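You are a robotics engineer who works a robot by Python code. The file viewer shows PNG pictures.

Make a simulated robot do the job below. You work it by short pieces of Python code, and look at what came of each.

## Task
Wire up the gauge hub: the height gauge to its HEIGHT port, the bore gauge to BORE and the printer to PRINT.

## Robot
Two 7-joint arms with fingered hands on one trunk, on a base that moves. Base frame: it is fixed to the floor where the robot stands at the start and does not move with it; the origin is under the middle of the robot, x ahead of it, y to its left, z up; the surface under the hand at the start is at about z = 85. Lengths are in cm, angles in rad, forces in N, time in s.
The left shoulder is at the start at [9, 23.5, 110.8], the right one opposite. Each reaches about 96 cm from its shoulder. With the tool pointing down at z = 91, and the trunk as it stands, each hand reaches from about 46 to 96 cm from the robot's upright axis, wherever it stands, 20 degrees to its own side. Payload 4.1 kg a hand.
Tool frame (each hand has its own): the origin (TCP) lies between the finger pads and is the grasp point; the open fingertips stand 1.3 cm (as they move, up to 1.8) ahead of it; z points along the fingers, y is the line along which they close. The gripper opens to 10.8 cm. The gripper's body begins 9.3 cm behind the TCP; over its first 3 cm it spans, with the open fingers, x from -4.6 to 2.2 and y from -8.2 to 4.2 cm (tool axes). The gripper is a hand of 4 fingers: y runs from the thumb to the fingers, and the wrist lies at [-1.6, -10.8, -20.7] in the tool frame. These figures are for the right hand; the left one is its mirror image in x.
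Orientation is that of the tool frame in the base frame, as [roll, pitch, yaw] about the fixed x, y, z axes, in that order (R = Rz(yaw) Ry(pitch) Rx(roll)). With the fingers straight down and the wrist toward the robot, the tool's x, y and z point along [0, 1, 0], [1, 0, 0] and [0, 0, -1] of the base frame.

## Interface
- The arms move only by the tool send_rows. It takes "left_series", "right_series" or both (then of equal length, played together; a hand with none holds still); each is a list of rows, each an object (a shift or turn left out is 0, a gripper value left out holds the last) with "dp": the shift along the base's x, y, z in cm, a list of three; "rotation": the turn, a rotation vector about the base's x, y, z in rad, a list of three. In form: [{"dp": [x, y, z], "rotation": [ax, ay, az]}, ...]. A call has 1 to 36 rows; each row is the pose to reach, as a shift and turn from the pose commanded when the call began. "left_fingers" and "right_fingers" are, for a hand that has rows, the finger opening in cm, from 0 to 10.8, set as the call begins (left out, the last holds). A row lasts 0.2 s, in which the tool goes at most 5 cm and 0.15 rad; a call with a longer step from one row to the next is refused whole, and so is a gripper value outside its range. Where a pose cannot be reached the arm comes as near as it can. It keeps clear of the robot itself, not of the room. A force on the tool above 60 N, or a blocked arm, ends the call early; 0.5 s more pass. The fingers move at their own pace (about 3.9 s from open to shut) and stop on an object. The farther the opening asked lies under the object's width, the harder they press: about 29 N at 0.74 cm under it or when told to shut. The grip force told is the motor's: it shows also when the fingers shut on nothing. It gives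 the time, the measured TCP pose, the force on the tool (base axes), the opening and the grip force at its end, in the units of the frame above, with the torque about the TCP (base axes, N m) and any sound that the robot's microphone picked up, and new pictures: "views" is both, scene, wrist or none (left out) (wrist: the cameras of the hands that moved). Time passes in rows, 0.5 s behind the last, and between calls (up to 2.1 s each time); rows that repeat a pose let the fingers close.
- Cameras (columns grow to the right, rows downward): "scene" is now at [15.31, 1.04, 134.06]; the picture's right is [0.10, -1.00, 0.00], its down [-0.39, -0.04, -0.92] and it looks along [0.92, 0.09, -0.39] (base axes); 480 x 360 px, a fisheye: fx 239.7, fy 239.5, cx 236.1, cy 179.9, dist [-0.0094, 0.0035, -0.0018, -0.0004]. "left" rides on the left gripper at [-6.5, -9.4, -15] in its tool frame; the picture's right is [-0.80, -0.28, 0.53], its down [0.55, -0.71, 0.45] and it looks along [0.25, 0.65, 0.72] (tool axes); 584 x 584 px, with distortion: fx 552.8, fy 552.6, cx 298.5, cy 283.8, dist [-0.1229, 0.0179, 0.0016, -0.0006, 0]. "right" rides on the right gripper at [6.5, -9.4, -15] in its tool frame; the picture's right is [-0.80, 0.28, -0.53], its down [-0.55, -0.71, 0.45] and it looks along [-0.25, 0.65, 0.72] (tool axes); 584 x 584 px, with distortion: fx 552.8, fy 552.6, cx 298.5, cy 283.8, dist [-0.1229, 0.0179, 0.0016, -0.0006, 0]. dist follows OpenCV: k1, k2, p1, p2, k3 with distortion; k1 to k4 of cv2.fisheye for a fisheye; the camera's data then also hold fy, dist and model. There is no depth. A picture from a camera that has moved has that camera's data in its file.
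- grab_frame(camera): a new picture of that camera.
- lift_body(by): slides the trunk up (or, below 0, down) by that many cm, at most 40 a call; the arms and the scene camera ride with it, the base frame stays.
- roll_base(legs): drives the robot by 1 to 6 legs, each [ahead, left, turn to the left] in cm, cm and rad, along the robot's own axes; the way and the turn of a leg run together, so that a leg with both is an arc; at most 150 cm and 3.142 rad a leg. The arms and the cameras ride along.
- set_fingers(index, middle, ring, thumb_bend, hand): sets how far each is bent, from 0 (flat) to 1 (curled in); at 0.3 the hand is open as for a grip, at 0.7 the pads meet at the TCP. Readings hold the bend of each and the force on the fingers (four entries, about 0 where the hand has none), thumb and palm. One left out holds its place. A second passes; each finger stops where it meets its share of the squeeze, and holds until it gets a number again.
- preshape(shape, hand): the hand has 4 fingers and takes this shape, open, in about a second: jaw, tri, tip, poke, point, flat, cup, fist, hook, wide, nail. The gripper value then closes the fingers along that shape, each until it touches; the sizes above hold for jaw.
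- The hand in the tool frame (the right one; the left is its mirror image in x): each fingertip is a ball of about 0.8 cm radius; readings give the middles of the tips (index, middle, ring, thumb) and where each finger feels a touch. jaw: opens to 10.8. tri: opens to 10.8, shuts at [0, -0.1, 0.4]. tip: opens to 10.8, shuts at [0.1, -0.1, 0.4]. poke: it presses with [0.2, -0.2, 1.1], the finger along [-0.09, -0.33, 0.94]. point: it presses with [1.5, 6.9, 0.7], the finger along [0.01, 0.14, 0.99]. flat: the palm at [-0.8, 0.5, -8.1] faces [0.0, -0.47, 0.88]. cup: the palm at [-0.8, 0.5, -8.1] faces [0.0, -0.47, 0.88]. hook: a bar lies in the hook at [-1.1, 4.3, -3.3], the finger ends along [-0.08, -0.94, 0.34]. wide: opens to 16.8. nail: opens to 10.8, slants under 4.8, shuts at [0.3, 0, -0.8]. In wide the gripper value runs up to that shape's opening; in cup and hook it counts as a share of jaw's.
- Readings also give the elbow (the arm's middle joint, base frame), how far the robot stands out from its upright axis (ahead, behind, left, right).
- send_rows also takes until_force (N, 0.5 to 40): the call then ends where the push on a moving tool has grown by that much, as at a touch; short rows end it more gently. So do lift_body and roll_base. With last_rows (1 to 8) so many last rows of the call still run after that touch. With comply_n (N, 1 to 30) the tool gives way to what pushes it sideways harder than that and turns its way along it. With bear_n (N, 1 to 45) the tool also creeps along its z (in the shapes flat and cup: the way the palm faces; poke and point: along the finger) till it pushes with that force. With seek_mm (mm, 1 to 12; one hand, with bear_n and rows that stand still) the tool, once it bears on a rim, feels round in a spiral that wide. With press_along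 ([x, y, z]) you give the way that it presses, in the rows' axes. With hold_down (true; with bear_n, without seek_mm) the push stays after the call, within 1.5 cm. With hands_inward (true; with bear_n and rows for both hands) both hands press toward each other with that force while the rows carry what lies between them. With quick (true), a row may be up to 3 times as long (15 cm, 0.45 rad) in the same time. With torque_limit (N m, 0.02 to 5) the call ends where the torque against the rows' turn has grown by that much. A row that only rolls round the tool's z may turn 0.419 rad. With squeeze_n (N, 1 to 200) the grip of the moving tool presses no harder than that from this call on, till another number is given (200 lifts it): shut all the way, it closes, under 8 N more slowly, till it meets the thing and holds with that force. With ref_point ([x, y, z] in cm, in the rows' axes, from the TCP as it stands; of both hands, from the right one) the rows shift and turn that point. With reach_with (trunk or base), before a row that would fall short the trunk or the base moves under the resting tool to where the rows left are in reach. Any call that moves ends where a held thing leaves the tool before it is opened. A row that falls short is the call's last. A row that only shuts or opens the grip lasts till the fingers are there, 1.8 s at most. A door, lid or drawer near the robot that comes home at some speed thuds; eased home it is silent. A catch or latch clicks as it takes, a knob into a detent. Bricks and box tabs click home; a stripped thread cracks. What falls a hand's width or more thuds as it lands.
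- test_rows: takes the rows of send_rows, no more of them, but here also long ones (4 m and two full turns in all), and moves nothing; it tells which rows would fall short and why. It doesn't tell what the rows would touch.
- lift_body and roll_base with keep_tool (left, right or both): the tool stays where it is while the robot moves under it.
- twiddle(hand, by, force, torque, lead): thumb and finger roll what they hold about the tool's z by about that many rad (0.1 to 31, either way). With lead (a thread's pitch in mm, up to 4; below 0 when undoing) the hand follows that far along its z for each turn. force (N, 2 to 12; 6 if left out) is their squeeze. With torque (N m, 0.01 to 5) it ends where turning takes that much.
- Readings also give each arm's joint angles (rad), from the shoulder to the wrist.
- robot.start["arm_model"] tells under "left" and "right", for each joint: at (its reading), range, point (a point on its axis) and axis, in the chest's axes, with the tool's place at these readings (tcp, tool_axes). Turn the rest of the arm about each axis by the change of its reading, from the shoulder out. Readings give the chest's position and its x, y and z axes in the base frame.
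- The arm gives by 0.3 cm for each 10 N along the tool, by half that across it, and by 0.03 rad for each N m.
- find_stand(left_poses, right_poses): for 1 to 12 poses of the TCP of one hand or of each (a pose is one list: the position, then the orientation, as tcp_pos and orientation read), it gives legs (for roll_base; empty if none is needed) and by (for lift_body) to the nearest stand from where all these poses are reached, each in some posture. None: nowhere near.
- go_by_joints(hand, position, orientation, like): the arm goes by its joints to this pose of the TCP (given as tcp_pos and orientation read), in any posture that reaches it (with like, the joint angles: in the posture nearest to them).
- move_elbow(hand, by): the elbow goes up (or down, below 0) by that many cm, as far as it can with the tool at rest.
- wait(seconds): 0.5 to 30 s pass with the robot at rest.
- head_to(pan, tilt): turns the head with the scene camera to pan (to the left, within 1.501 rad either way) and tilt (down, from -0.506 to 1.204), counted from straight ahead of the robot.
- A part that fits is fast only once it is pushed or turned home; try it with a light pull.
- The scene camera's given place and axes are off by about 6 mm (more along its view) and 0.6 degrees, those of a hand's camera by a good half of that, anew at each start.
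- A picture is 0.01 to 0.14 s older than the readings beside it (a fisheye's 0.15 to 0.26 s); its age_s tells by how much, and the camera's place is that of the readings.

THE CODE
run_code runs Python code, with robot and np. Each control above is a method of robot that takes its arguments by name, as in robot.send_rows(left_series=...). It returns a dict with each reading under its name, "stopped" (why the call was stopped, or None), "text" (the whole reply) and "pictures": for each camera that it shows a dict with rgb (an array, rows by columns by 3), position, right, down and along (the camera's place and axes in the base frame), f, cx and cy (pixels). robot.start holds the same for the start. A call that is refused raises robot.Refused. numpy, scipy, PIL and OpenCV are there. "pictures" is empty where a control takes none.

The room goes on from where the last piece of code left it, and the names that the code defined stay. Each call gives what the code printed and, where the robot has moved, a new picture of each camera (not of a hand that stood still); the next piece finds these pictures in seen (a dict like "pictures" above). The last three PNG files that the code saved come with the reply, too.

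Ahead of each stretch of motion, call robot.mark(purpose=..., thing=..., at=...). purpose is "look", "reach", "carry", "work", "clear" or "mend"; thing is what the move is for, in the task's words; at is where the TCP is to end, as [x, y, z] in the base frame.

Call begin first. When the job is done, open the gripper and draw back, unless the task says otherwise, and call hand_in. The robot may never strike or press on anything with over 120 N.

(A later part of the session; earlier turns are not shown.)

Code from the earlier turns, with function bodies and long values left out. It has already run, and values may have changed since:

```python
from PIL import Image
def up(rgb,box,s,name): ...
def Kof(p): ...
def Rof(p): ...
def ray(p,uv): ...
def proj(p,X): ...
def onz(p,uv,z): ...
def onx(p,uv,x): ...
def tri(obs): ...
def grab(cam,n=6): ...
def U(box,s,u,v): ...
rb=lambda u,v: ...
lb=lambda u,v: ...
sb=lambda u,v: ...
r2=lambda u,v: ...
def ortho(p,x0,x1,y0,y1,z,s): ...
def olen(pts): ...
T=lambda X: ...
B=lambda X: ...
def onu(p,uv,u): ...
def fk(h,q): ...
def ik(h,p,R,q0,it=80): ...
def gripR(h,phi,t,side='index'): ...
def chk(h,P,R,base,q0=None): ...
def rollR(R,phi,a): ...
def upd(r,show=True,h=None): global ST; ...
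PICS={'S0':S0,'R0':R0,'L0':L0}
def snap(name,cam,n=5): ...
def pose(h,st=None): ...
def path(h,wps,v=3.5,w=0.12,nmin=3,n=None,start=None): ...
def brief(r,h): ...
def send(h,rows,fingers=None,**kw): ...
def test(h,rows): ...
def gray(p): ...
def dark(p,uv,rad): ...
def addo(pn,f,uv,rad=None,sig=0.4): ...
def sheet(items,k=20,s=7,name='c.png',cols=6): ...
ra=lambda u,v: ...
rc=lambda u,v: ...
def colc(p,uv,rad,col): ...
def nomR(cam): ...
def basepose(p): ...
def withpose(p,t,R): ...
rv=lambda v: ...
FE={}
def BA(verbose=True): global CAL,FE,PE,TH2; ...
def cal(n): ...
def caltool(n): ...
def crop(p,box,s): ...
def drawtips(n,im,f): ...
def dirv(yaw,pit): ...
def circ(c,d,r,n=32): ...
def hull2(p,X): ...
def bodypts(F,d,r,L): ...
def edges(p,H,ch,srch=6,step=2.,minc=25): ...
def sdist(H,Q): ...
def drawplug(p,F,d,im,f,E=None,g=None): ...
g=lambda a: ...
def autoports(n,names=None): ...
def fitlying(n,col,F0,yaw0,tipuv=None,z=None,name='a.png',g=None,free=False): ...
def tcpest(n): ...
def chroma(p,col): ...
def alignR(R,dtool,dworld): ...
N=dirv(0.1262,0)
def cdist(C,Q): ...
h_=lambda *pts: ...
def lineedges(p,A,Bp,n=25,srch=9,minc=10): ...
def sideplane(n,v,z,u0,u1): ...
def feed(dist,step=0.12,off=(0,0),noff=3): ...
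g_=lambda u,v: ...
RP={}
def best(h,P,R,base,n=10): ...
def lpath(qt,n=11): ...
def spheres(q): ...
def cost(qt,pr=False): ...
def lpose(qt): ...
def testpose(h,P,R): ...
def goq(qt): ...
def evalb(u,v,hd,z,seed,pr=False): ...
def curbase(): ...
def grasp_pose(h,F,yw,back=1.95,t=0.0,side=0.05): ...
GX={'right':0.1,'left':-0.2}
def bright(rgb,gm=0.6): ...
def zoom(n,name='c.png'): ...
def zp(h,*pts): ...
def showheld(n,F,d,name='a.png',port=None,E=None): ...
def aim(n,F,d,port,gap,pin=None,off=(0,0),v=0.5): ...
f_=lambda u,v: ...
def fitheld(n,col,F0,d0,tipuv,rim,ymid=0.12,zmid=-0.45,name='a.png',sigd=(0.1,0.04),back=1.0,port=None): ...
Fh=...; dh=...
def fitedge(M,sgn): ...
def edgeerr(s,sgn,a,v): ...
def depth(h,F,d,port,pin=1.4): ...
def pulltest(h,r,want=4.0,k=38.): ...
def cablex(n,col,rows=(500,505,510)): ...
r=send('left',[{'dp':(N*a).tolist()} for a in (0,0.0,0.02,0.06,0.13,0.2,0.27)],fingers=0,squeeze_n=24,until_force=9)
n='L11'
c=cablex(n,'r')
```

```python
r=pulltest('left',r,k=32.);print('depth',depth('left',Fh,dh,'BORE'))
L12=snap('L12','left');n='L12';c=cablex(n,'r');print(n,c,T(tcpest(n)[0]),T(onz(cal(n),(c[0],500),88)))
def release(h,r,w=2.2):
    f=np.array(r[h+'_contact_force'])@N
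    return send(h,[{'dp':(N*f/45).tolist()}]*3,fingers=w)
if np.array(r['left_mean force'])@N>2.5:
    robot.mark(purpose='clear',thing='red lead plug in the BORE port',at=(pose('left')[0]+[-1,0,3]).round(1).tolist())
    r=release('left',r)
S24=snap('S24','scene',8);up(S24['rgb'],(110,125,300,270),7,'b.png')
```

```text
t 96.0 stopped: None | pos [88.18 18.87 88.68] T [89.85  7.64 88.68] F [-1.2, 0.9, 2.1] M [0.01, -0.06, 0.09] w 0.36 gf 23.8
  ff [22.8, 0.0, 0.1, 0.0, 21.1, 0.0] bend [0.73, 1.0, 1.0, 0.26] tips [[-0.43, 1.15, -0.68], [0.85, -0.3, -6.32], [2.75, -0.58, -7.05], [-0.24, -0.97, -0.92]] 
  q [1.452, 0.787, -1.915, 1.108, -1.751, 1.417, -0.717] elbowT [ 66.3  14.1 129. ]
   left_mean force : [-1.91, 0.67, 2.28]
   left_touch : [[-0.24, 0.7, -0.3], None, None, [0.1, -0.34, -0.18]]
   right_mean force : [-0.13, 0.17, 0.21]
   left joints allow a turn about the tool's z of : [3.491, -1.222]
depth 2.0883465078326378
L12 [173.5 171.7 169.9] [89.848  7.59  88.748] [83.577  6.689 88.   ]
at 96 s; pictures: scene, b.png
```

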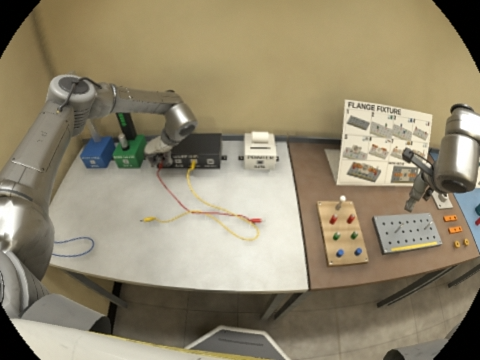

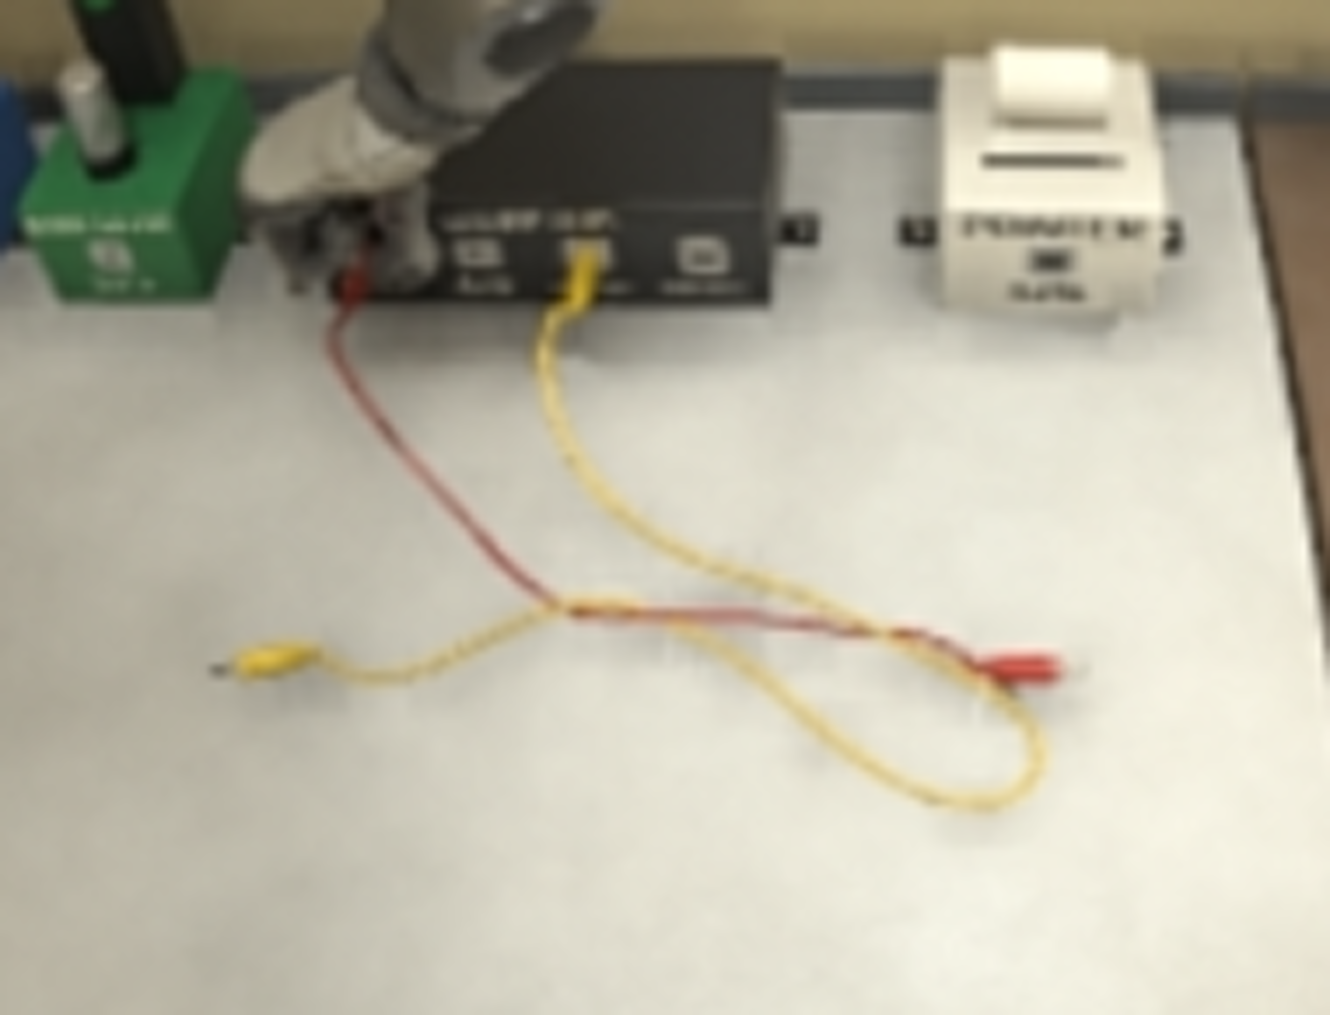

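```python
r=pulltest('left',r,want=4.5,k=26.);print('depth',depth('left',Fh,dh,'BORE'))
if np.array(r['left_mean force'])@N>2.5:
    robot.mark(purpose='clear',thing='red lead plug in the BORE port',at=(pose('left')[0]+[-1,0,3]).round(1).tolist())
    r=release('left',r)
g_=lambda u,v:U((110,125),7,u,v)
for k,uv in dict(BG=(110,257),AUX=(478,253),PRINT=(704,255),PRN=(1051,261)).items(): addo('S24',k,g_(*uv),sig=.5)
BA(False);p=cal('S24')
def lying(p,a,b,f):
    A_,B_=onz(p,f(*a),85.6),onz(p,f(*b),85.6); d=(A_-B_)/np.linalg.norm(A_-B_);return A_,np.arctan2(d[1],d[0])
RP['R2']=lying(p,(1058,668),(995,668),g_);RP['Y2']=lying(p,(238,666),(300,655),g_);print(RP)
```

```text
t 97.7 stopped: None | pos [88.07 18.9  88.76] T [89.75  7.68 88.76] F [4.6, 2.2, 2.0] M [0.0, -0.04, 0.06] w 0.37 gf 24.4
  ff [24.0, 0.1, 0.0, 0.0, 21.9, 0.0] bend [0.73, 1.0, 1.0, 0.26] tips [[-0.43, 1.15, -0.68], [0.85, -0.3, -6.32], [2.75, -0.58, -7.05], [-0.24, -0.97, -0.92]] 
  q [1.454, 0.792, -1.915, 1.121, -1.754, 1.417, -0.71] elbowT [ 66.7  14.3 129.2]
   left_mean force : [4.72, 1.94, 1.55]
   left_touch : [[-0.19, 0.74, -0.46], None, None, [0.12, -0.39, -0.34]]
   right_mean force : [0.12, -0.3, 0.12]
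   left joints allow a turn about the tool's z of : [3.491, -1.396]
depth 1.9831459259510054
t 98.8 stopped: None | pos [88.01 18.82 88.68] T [89.68  7.61 88.68] F [0.0, 0.4, 0.0] M [0.01, -0.02, 0.01] w 2.32 gf 0.0
  ff [0.0, 0.0, 0.0, 0.0, 0.0, 0.1] bend [0.7, 0.97, 0.99, 0.28] tips [[-0.21, 2.07, -0.75], [0.89, -0.43, -5.87], [2.74, -0.57, -6.66], [-0.01, -2.04, -0.89]] 
  q [1.452, 0.791, -1.916, 1.121, -1.752, 1.417, -0.714] elbowT [ 66.8  14.6 129. ]
   left_mean force : [0.74, 0.09, 0.94]
   right_mean force : [-0.08, -0.05, 0.15]
   left joints allow a turn about the tool's z of : [3.491, -1.396]
{'R1': (array([ 75.497, -14.794,  85.621]), np.float64(-1.0141994209084675)), 'R2': (array([ 72.716, -17.802,  85.6  ]), np.float64(-1.4322226074711293)), 'Y2': (array([66.646, 18.318, 85.6  ]), np.float64(1.9655290475369138))}
at 99 s; pictures: scene, left
```

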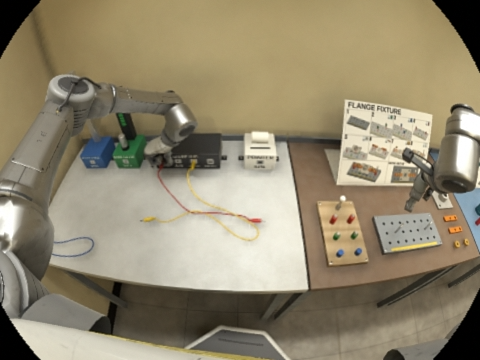

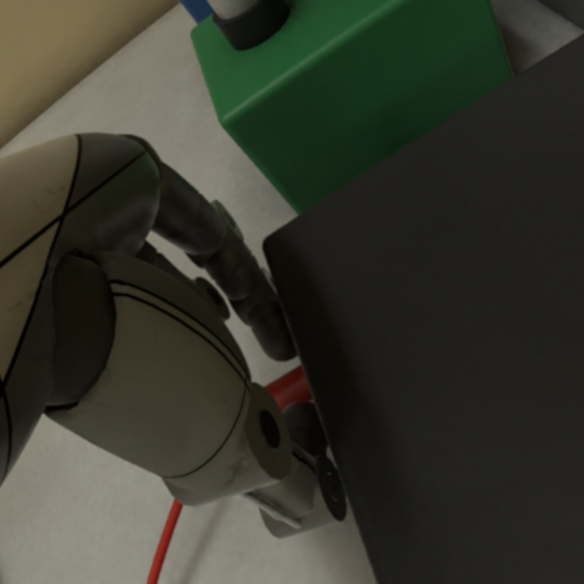

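```python
t_,R_=pose('left')
F,yw=RP['R2'];Ph,Rg=grasp_pose('left',F,yw);Ph[2]=89.5
rows=path('left',[(t_+[0,0,3.2]-N*0.9,None),(B([80,-6,95]),gripR('left',-.55,0)),(Ph,Rg)],v=3,w=.118)
rt=test('left',rows)
if 'every row is in reach' in rt:
    robot.mark(purpose='reach',thing='red lead (bore gauge), second plug',at=[Ph[0],Ph[1],85.2])
    r=send('left',rows,fingers=2.0)
    L13=snap('L13','left');S25=snap('S25','scene',8);up(S25['rgb'],(110,125,300,270),7,'b.png')
    up(L13['rgb'],(190,280,490,584),4,'a.png')
```

```text
18 rows: every row is in reach
left fingertips at the last pose, as now bent (base frame): [[74.5, -15.8, 90.1], [72.0, -15.1, 95.2], [71.5, -13.3, 96.1], [70.5, -16.2, 90.3]]
t 102.8 stopped: None | pos [ 72.68 -15.92  89.41] T [ 70.1  -24.93  89.41] F [-0.3, -0.1, 0.1] M [-0.03, -0.03, 0.01] w 1.99 gf 0.0
  ff [0.0, 0.1, 0.0, 0.0, 0.0, 0.0] bend [0.7, 0.93, 0.95, 0.3] tips [[-0.32, 1.87, -0.73], [0.9, -0.37, -5.07], [2.67, -0.81, -5.9], [-0.02, -1.93, -0.83]] 
  q [1.669, 0.442, -1.906, 1.88, -2.271, 1.248, -0.948] elbowT [ 67.9  -1.1 133. ]
   left joints allow a turn about the tool's z of : [2.967, -4.887]
at 103 s; pictures: scene, left, b.png, a.png
```

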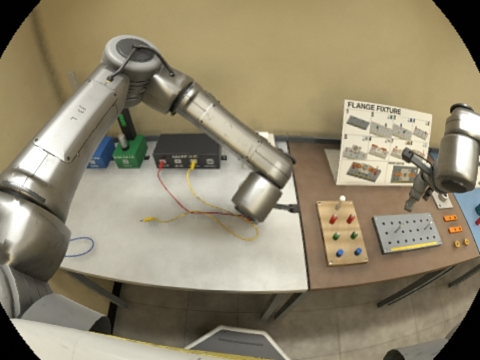

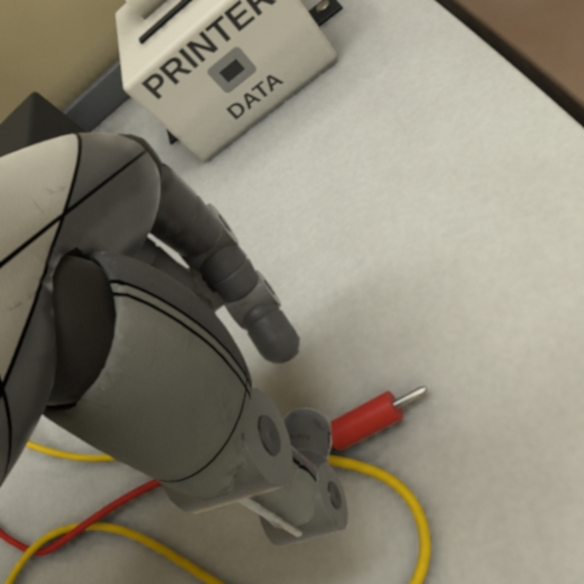

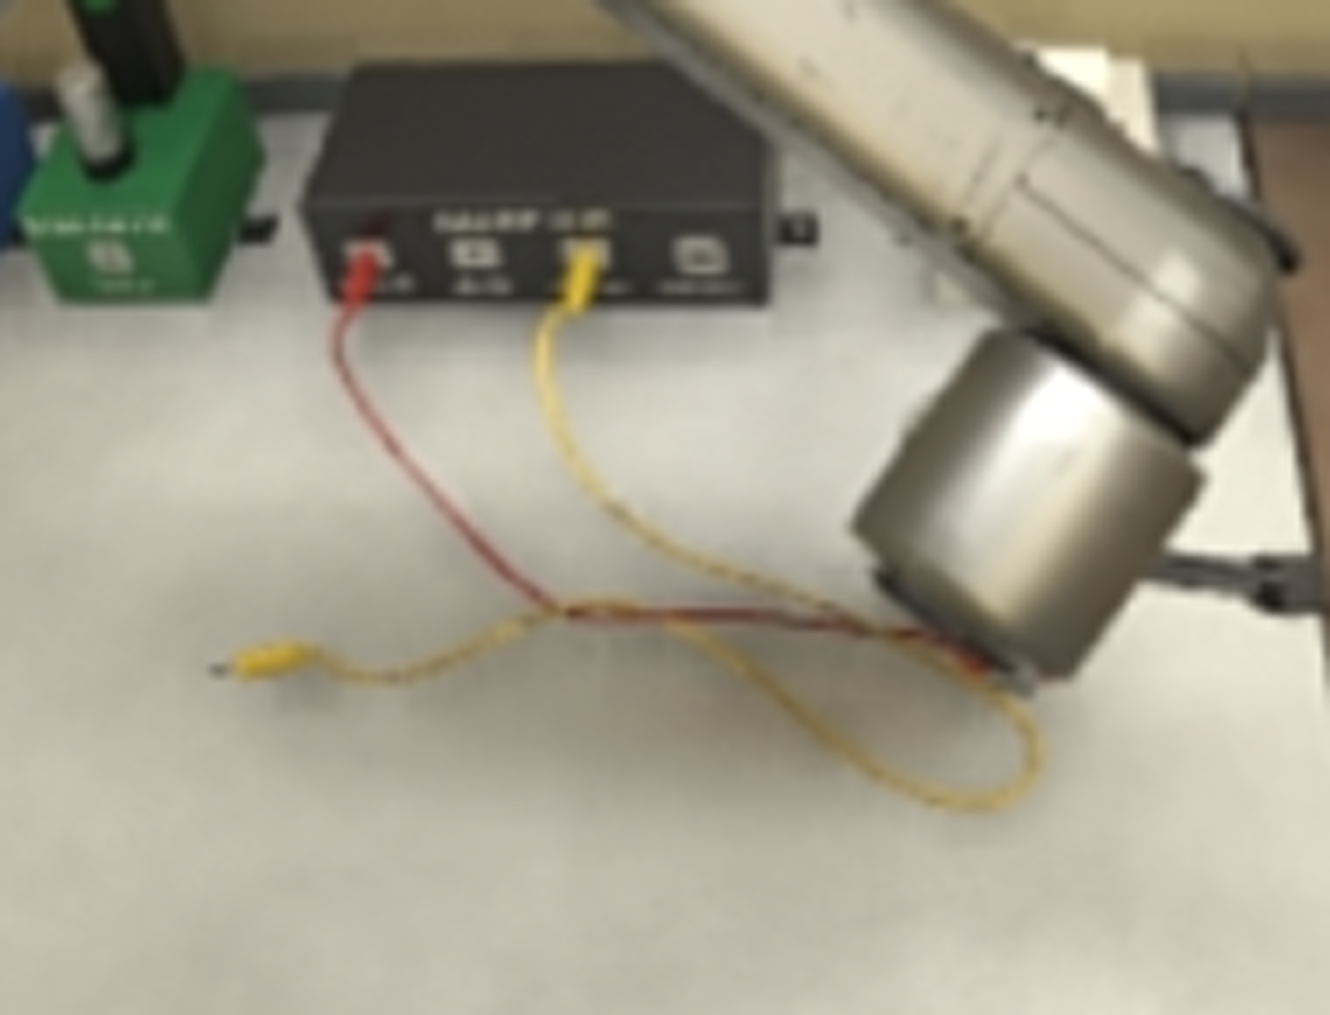

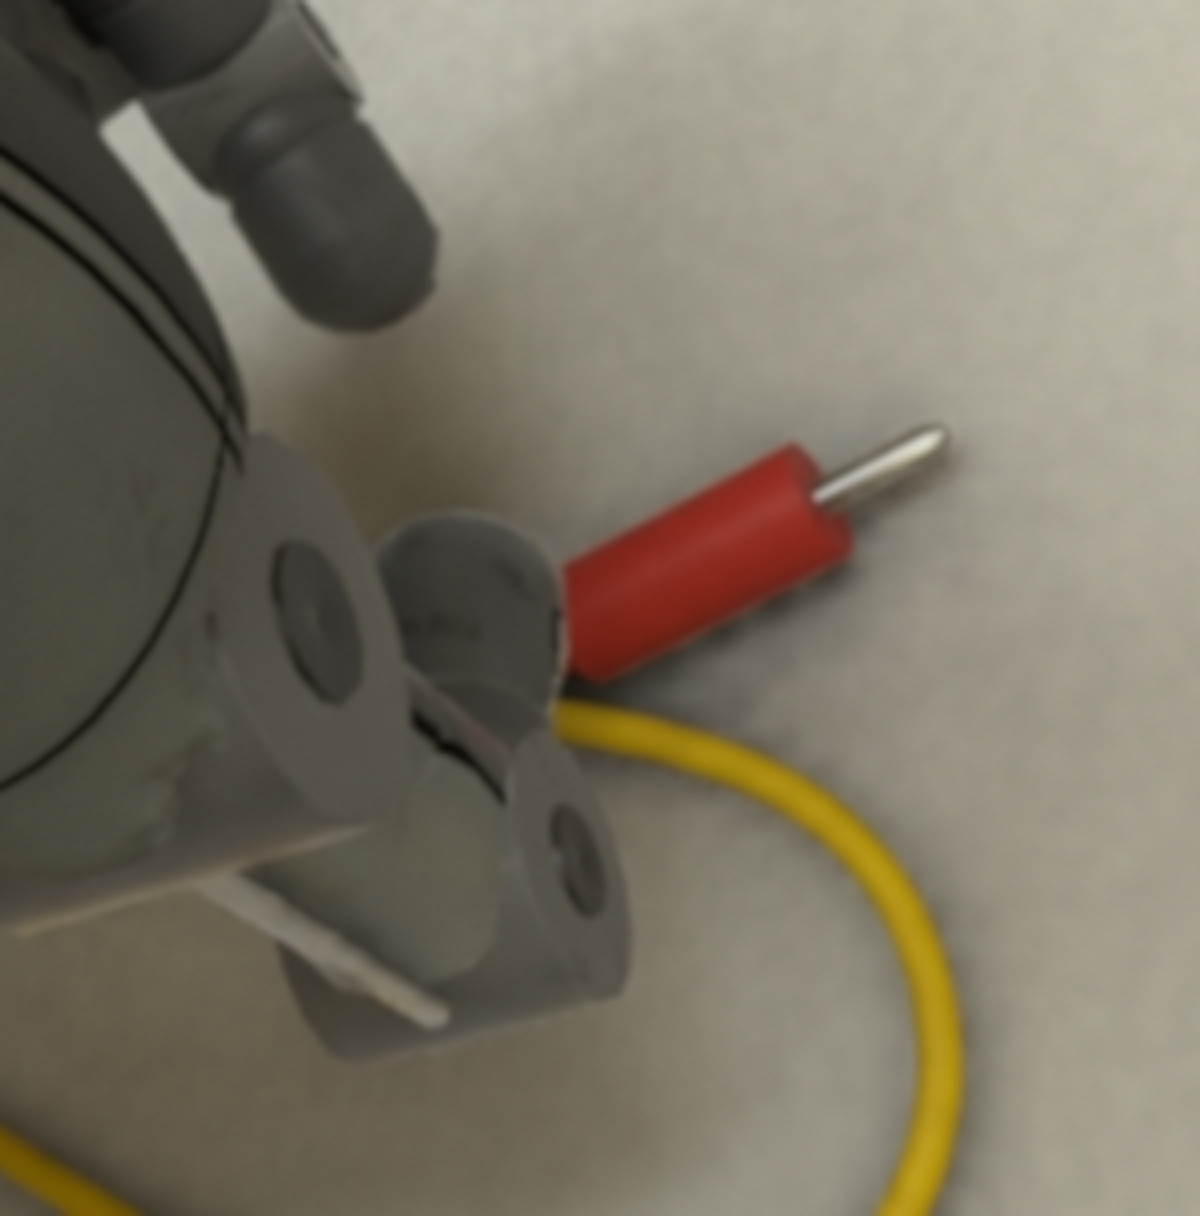

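```python
autoports('L13',['PRN']);BA(False)
f_=lambda u,v:U((190,280),4,u,v)
F,yw=fitlying('L13','r',onz(cal('L13'),f_(822,497),85.6),-1.5,tipuv=f_(948,433),name='a.png')
p=cal('L13');d=dirv(yw,0);l=dirv(yw+np.pi/2,0)
for uv in [(560,720),(620,727),(690,745),(770,785),(850,845),(915,930),(940,1060)]:
    print([(round(-(X-F)@d,2),round((X-F)@l,2)) for X in (onz(p,f_(*uv),z) for z in (85.2,85.5))])
p=cal('S24')
for uv in [(880,634),(930,657),(980,680),(1020,708),(1040,750)]:
    print('scene',[(round(-(X-F)@d,2),round((X-F)@l,2)) for X in (onz(p,g_(*uv),z) for z in (85.2,85.5))])
```

```text
L13 PRN [231.604  70.23 ] [1.  0.3]
L13 front [ 72.626 -17.717  85.623] T [ 69.824 -26.704  85.623] yaw -1.4874847393581 r 0.5890147104206224 71
[(np.float64(3.4), np.float64(-0.6)), (np.float64(3.26), np.float64(-0.73))]
[(np.float64(2.81), np.float64(-0.94)), (np.float64(2.68), np.float64(-1.06))]
[(np.float64(2.18), np.float64(-1.41)), (np.float64(2.06), np.float64(-1.52))]
[(np.float64(1.55), np.float64(-2.09)), (np.float64(1.45), np.float64(-2.19))]
[(np.float64(1.03), np.float64(-2.89)), (np.float64(0.92), np.float64(-2.98))]
[(np.float64(0.73), np.float64(-3.8)), (np.float64(0.64), np.float64(-3.88))]
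[(np.float64(0.92), np.float64(-4.87)), (np.float64(0.83), np.float64(-4.93))]
scene [(np.float64(7.7), np.float64(1.62)), (np.float64(7.69), np.float64(1.43))]
scene [(np.float64(5.45), np.float64(0.57)), (np.float64(5.45), np.float64(0.38))]
scene [(np.float64(3.24), np.float64(-0.47)), (np.float64(3.24), np.float64(-0.65))]
scene [(np.float64(1.48), np.float64(-1.78)), (np.float64(1.5), np.float64(-1.96))]
scene [(np.float64(0.59), np.float64(-3.79)), (np.float64(0.61), np.float64(-3.96))]
at 103 s; pictures: a.png
```

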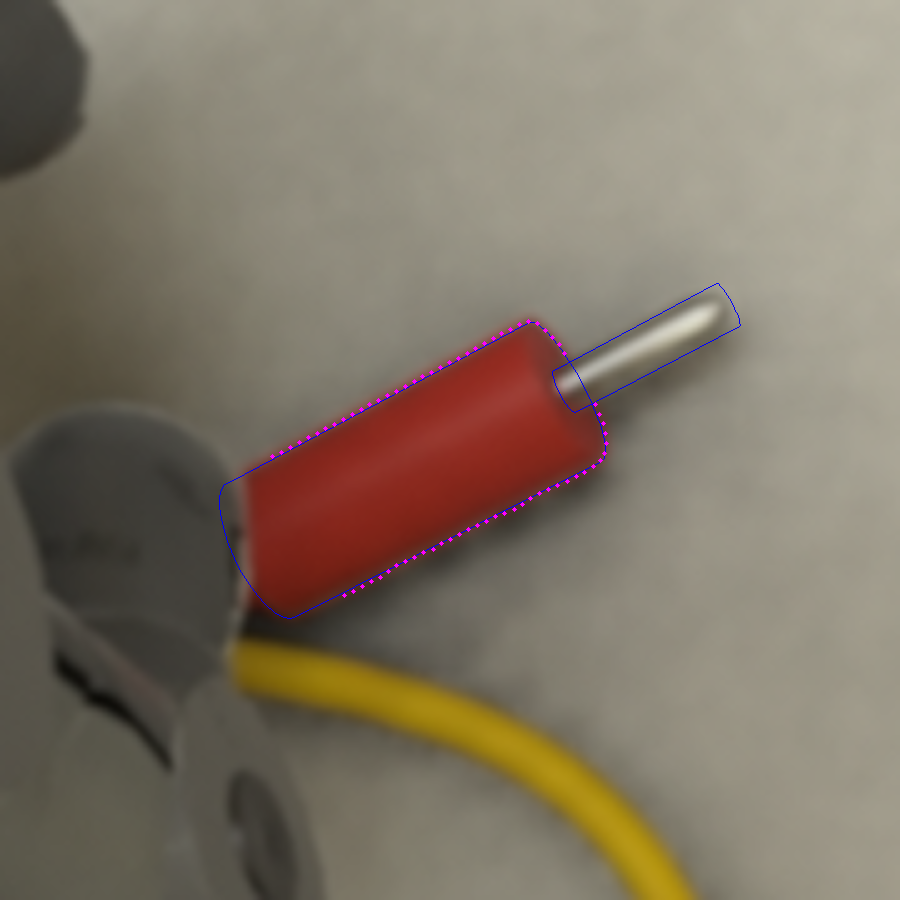

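```python
Pg,Rg=grasp_pose('left',F,yw,back=0.65,side=0.05);Pg[2]=85.45
r=send('left',path('left',[(Pg+[0,0,1.6],Rg),(Pg,Rg)],v=1.0,start=tcpest('L13')))
L14=snap('L14','left');t_,R_=tcpest('L14');print('plug front in tool',R_.T@(F-t_))
dd=1.95+(R_.T@(F-t_))[0]
r=send('left',[{'dp':[0,0,0]}]*4+[{'dp':(-dirv(yw,0)*dd*a).tolist()} for a in (.2,.5,.8,1,1)],bear_n=2)
L15=snap('L15','left')
im,f=crop(L15,(190,280,490,584),4);drawtips('L15',im,f);drawplug(cal('L15'),F,dirv(yw,0),im,f);Image.fromarray(im).save('a.png')
```

```text
t 104.3 stopped: None | pos [ 72.44 -17.04  85.51] T [ 69.72 -26.01  85.51] F [0.4, 0.1, 1.2] M [-0.01, -0.02, -0.01] w 1.99 gf 0.1
  ff [0.0, 0.0, 0.0, 0.0, 0.1, 0.0] bend [0.7, 0.93, 0.95, 0.3] tips [[-0.32, 1.87, -0.73], [0.9, -0.37, -5.07], [2.67, -0.81, -5.9], [-0.02, -1.93, -0.83]] 
  q [1.602, 0.387, -1.937, 1.827, -2.37, 1.211, -0.946] elbowT [ 68.  -2. 130.]
   left joints allow a turn about the tool's z of : [2.793, -5.585]
plug front in tool [-0.627  0.143 -0.101]
t 106.2 stopped: None | pos [ 72.4  -15.74  85.16] T [ 69.85 -24.71  85.16] F [0.3, -1.0, 1.8] M [0.02, 0.01, 0.03] w 2.01 gf 0.0
  ff [0.8, 0.0, 0.1, 0.0, 0.1, 0.1] bend [0.71, 0.93, 0.95, 0.3] tips [[-0.32, 1.87, -0.73], [0.9, -0.37, -5.07], [2.67, -0.81, -5.9], [-0.02, -1.96, -0.92]] 
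  q [1.593, 0.412, -1.951, 1.85, -2.395, 1.206, -0.934] elbowT [ 67.9  -1.  130.1]
   left_touch : [[-0.43, 1.51, 0.09], None, None, None]
   left joints allow a turn about the tool's z of : [2.793, -5.061]
at 106 s; pictures: scene, left, a.png
```

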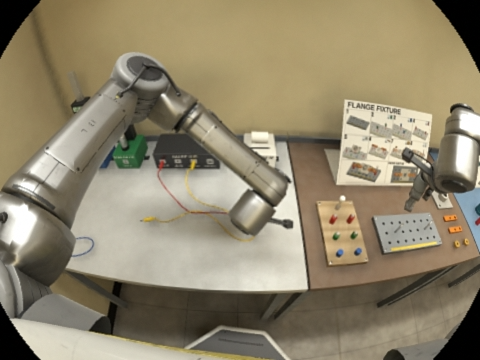

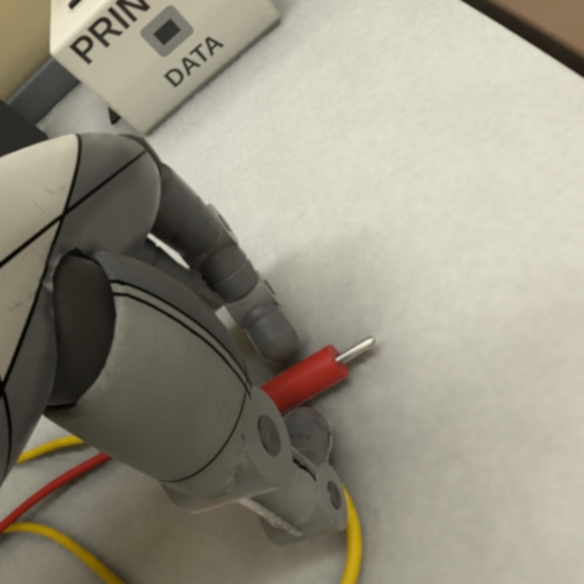

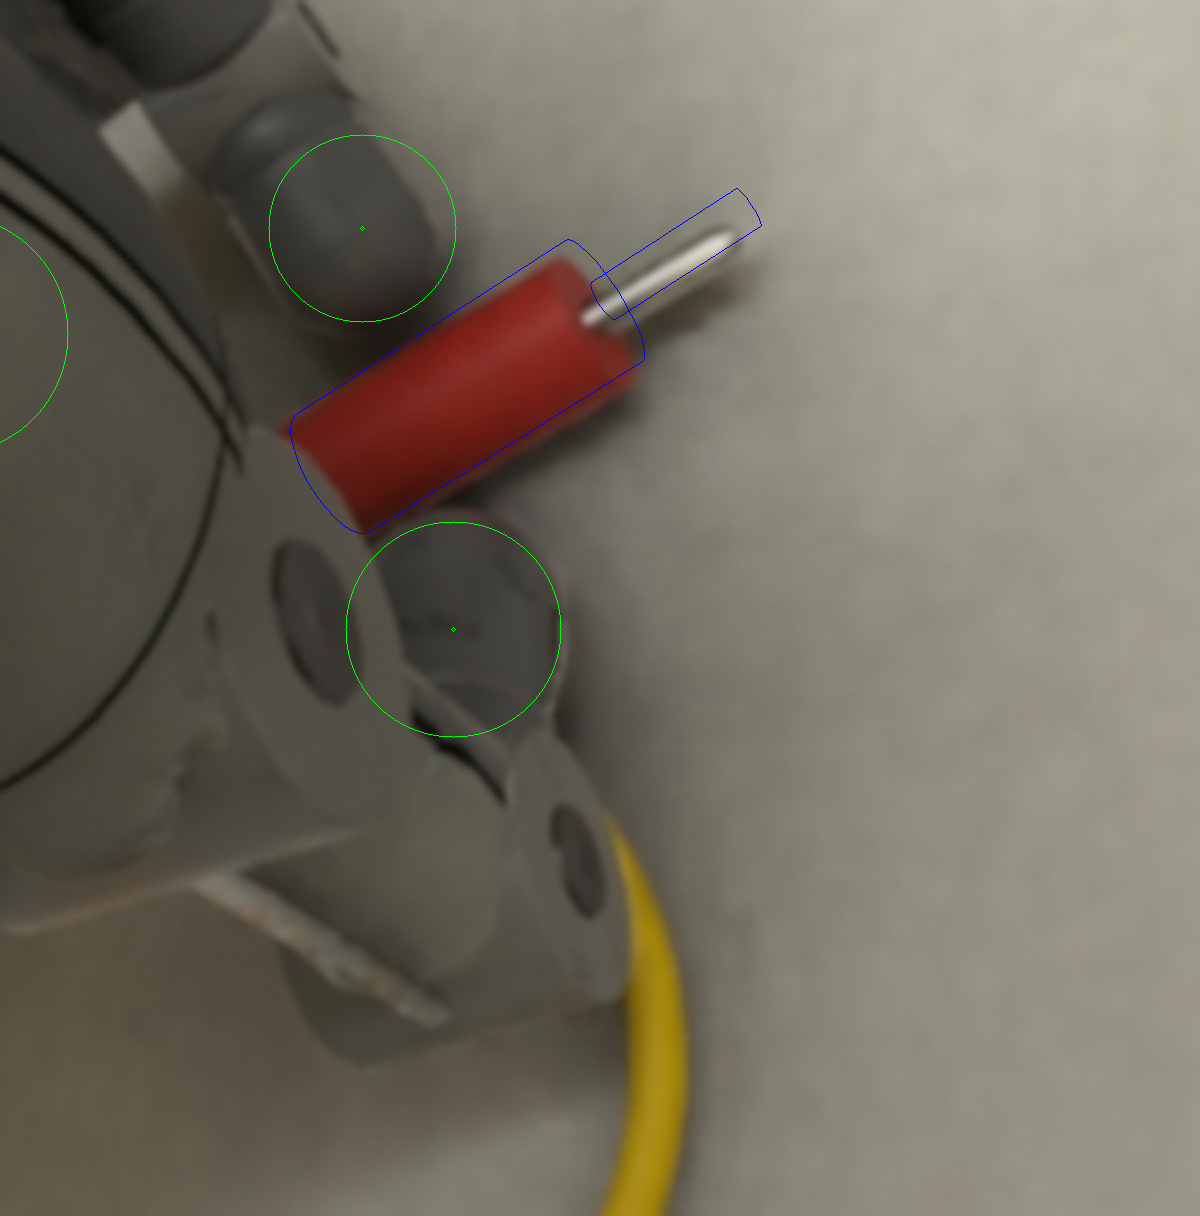

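```python
def pinchlift(h,thing,at,dp=(0,0,0),minsp=1.8,pre=None):
    r=send(h,[{'dp':list(dp)}]*5,fingers=0,squeeze_n=5,bear_n=3)
    if pre: snap(pre,h)
    if min(r[h+'_finger forces'][0],r[h+'_finger forces'][4])>2.5 and r[h+'_fingertips'][0][1]-r[h+'_fingertips'][3][1]>minsp:
        robot.mark(purpose='carry',thing=thing,at=np.round(at,1).tolist())
        r=send(h,[{'dp':[0,0,z]} for z in (0.3,0.9,1.6,2.3,3.0,3.6)],fingers=0,squeeze_n=14)
    return r
r=pinchlift('left','red lead plug to the bore gauge',FE['BG']-N*2,dp=(-dirv(yw,0)*.15).tolist(),pre='L16')
L17=snap('L17','left');zoom('L17');showheld('L17',Fh,dh)
```

```text
t 107.7 stopped: None | pos [ 72.41 -15.58  85.21] T [ 69.88 -24.56  85.21] F [-0.5, -0.1, 3.4] M [0.01, 0.07, -0.03] w 0.56 gf 4.9
  ff [5.5, 0.0, 0.0, 0.0, 4.7, 0.0] bend [0.73, 0.97, 0.99, 0.28] tips [[-0.31, 0.99, -0.7], [0.93, -0.43, -5.73], [2.61, -0.76, -6.6], [-0.03, -1.36, -0.82]] 
  q [1.593, 0.415, -1.953, 1.854, -2.396, 1.204, -0.935] elbowT [ 68.   -1.1 130. ]
   left_mean force : [-0.31, -0.09, 3.22]
   left_touch : [[-0.15, 0.41, -0.58], None, None, [-0.29, -0.67, -0.63]]
   right_mean force : [0.12, -0.2, 0.1]
   left joints allow a turn about the tool's z of : [2.793, -5.061]
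t 109.4 stopped: None | pos [ 72.55 -15.57  88.63] T [ 70.02 -24.56  88.63] F [-1.1, -0.3, -0.1] M [0.01, 0.0, -0.02] w 0.37 gf 13.9
  ff [11.9, 0.1, 0.0, 0.1, 12.0, 0.1] bend [0.73, 1.0, 1.0, 0.28] tips [[-0.63, 0.97, -0.72], [0.84, -0.19, -6.23], [2.72, -0.36, -7.09], [-0.2, -1.11, -0.93]] 
  q [1.656, 0.457, -1.925, 1.906, -2.337, 1.213, -0.956] elbowT [ 68.   -0.3 132.9]
   left_touch : [[-0.51, 0.43, -0.6], None, None, [-0.27, -0.61, -0.53]]
   left joints allow a turn about the tool's z of : [2.793, -4.887]
   world(T): dir [-0.055 -0.997 -0.045] tip [ 69.823 -28.117  88.964] port
at 109 s; pictures: scene, left, c.png, a.png
```

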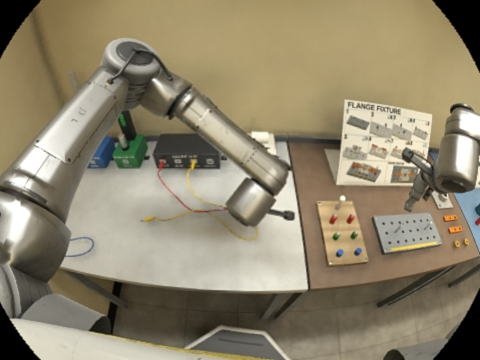

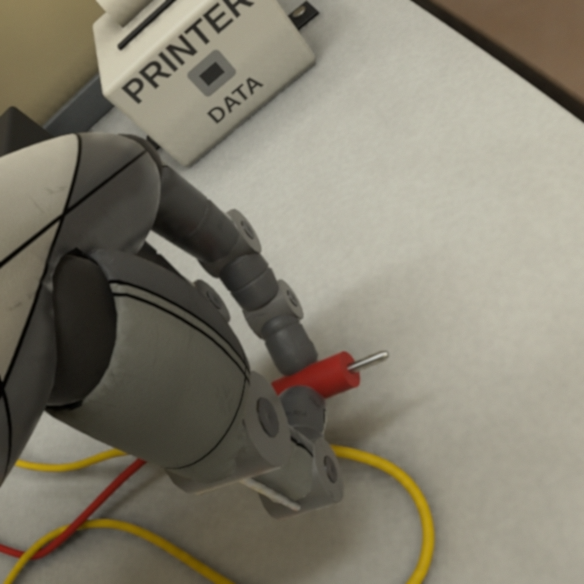

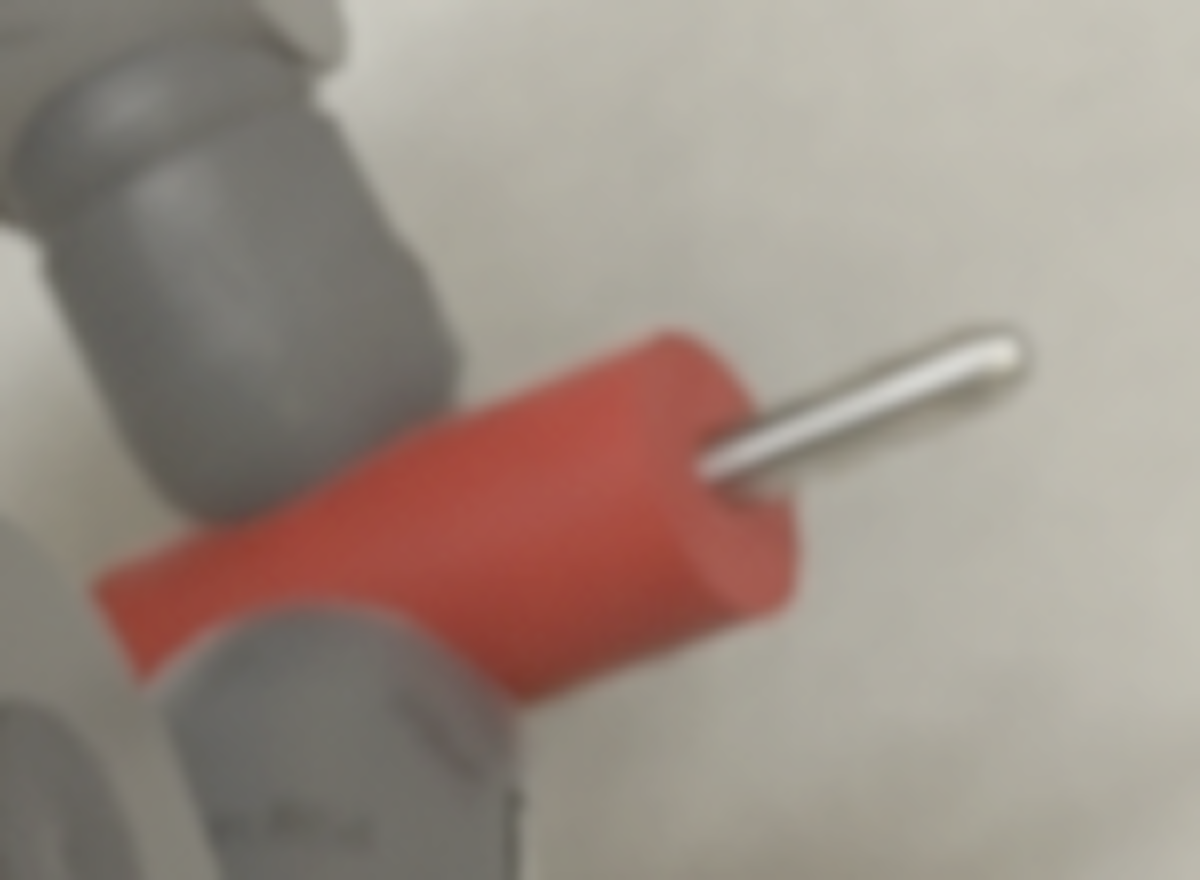

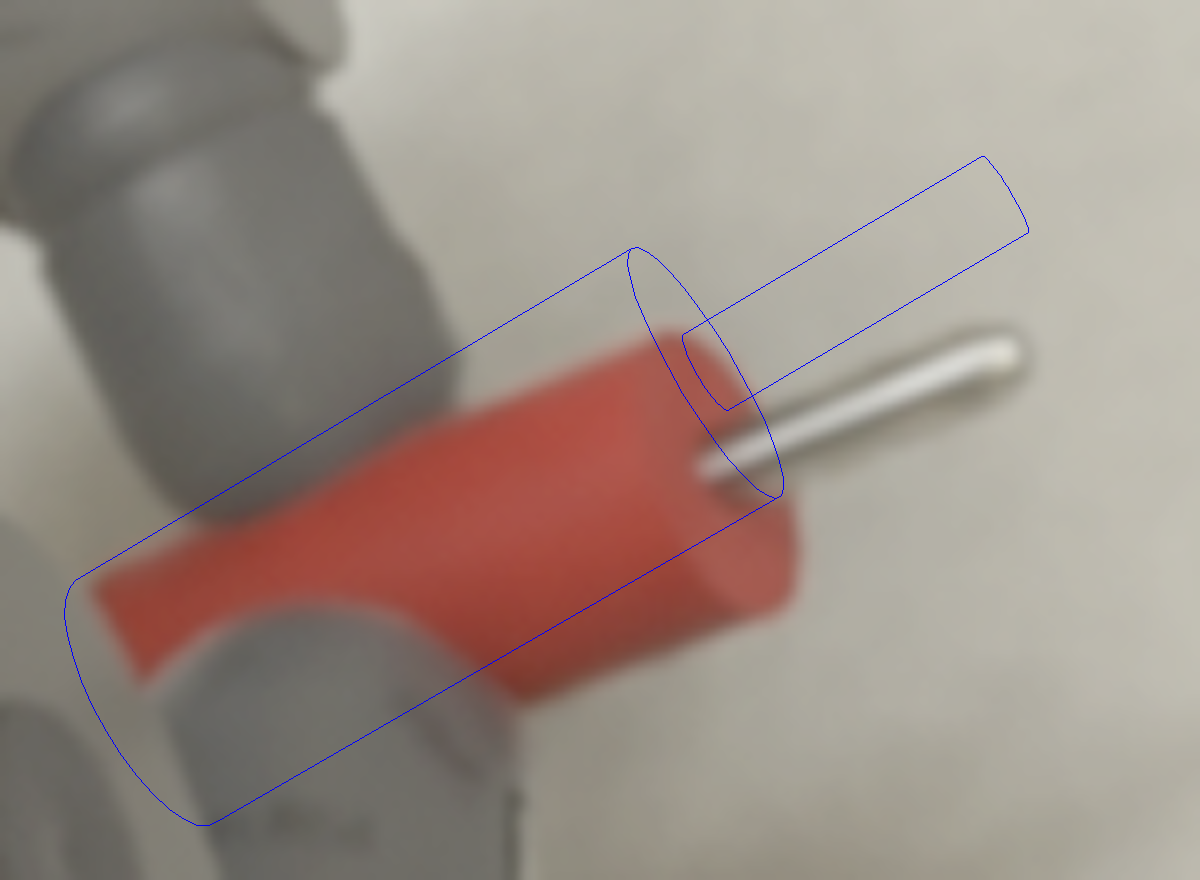

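```python
GX['left']=-0.4
autoports('L17',['PRN']);BA(False)
Fh,dh=fitheld('L17','r',np.array([-2.1,-.5,-.6]),np.array([-.96,-.27,0]),zp('left',(1020,353)),zp('left',(675,330),(715,352),(750,400),(797,520),(797,580),(770,616),(725,595),(680,530),(645,440),(640,370)),ymid=-0.08,zmid=-0.42,sigd=(.15,.08))
Ri=alignR(gripR('left',0.1258,0),dh,N)
Ppre=FE['BG']-N*6.5-Ri@(Fh+dh*1.4)+[0,0,0.6]
rows=path('left',[(B([74,-14,94]),gripR('left',-.85,0)),(B([79,8,95]),gripR('left',0.05,0)),(Ppre,Ri)],v=2.2,w=0.11,start=tcpest('L17'))
rt=test('left',rows)
if 'every row is in reach' in rt:
    r=send('left',rows)
    L18=snap('L18','left',8);S26=snap('S26','scene',8);zoom('L18');up(S26['rgb'],(80,125,270,270),7,'b.png');showheld('L18',Fh,dh,port='BG')
```

```text
L17 PRN [211.413  73.414] [ 0.2 -1. ]
L17 in tool: front [-2.06  -0.505 -0.457] dir [-0.968 -0.243 -0.06 ] tip [-3.416 -0.845 -0.542] grip pt [-0.4   -0.089 -0.354] r [0.578 0.583]
   world(T): dir [-0.288 -0.956  0.062] tip [ 68.952 -27.943  89.269] port 
24 rows: every row is in reach
left fingertips at the last pose, as now bent (base frame): [[77.9, 34.1, 90.0], [77.2, 32.6, 95.6], [75.6, 31.7, 96.5], [78.2, 32.1, 90.2]]
t 115.5 stopped: None | pos [77.58 33.16 89.32] T [81.13 23.15 89.32] F [0.1, -0.4, 0.6] M [0.01, -0.01, 0.01] w 0.37 gf 14.0
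  ff [12.4, 0.0, 0.1, 0.0, 12.7, 0.0] bend [0.73, 1.0, 1.0, 0.28] tips [[-0.45, 0.93, -0.71], [0.84, -0.19, -6.23], [2.72, -0.36, -7.09], [-0.2, -1.11, -0.93]] 
  q [1.403, 1.117, -1.957, 1.283, -1.684, 1.426, -0.731] elbowT [ 60.6  25.4 131.2]
   left_touch : [[-0.39, 0.5, -0.56], None, None, [-0.17, -0.6, -0.65]]
   left joints allow a turn about the tool's z of : [1.745, -4.189]
   world(T): dir [ 1.    -0.002  0.008] tip [84.716 23.126 89.772] port [91.312 22.999 89.069]
at 115 s; pictures: scene, left, c.png, b.png, a.png
```

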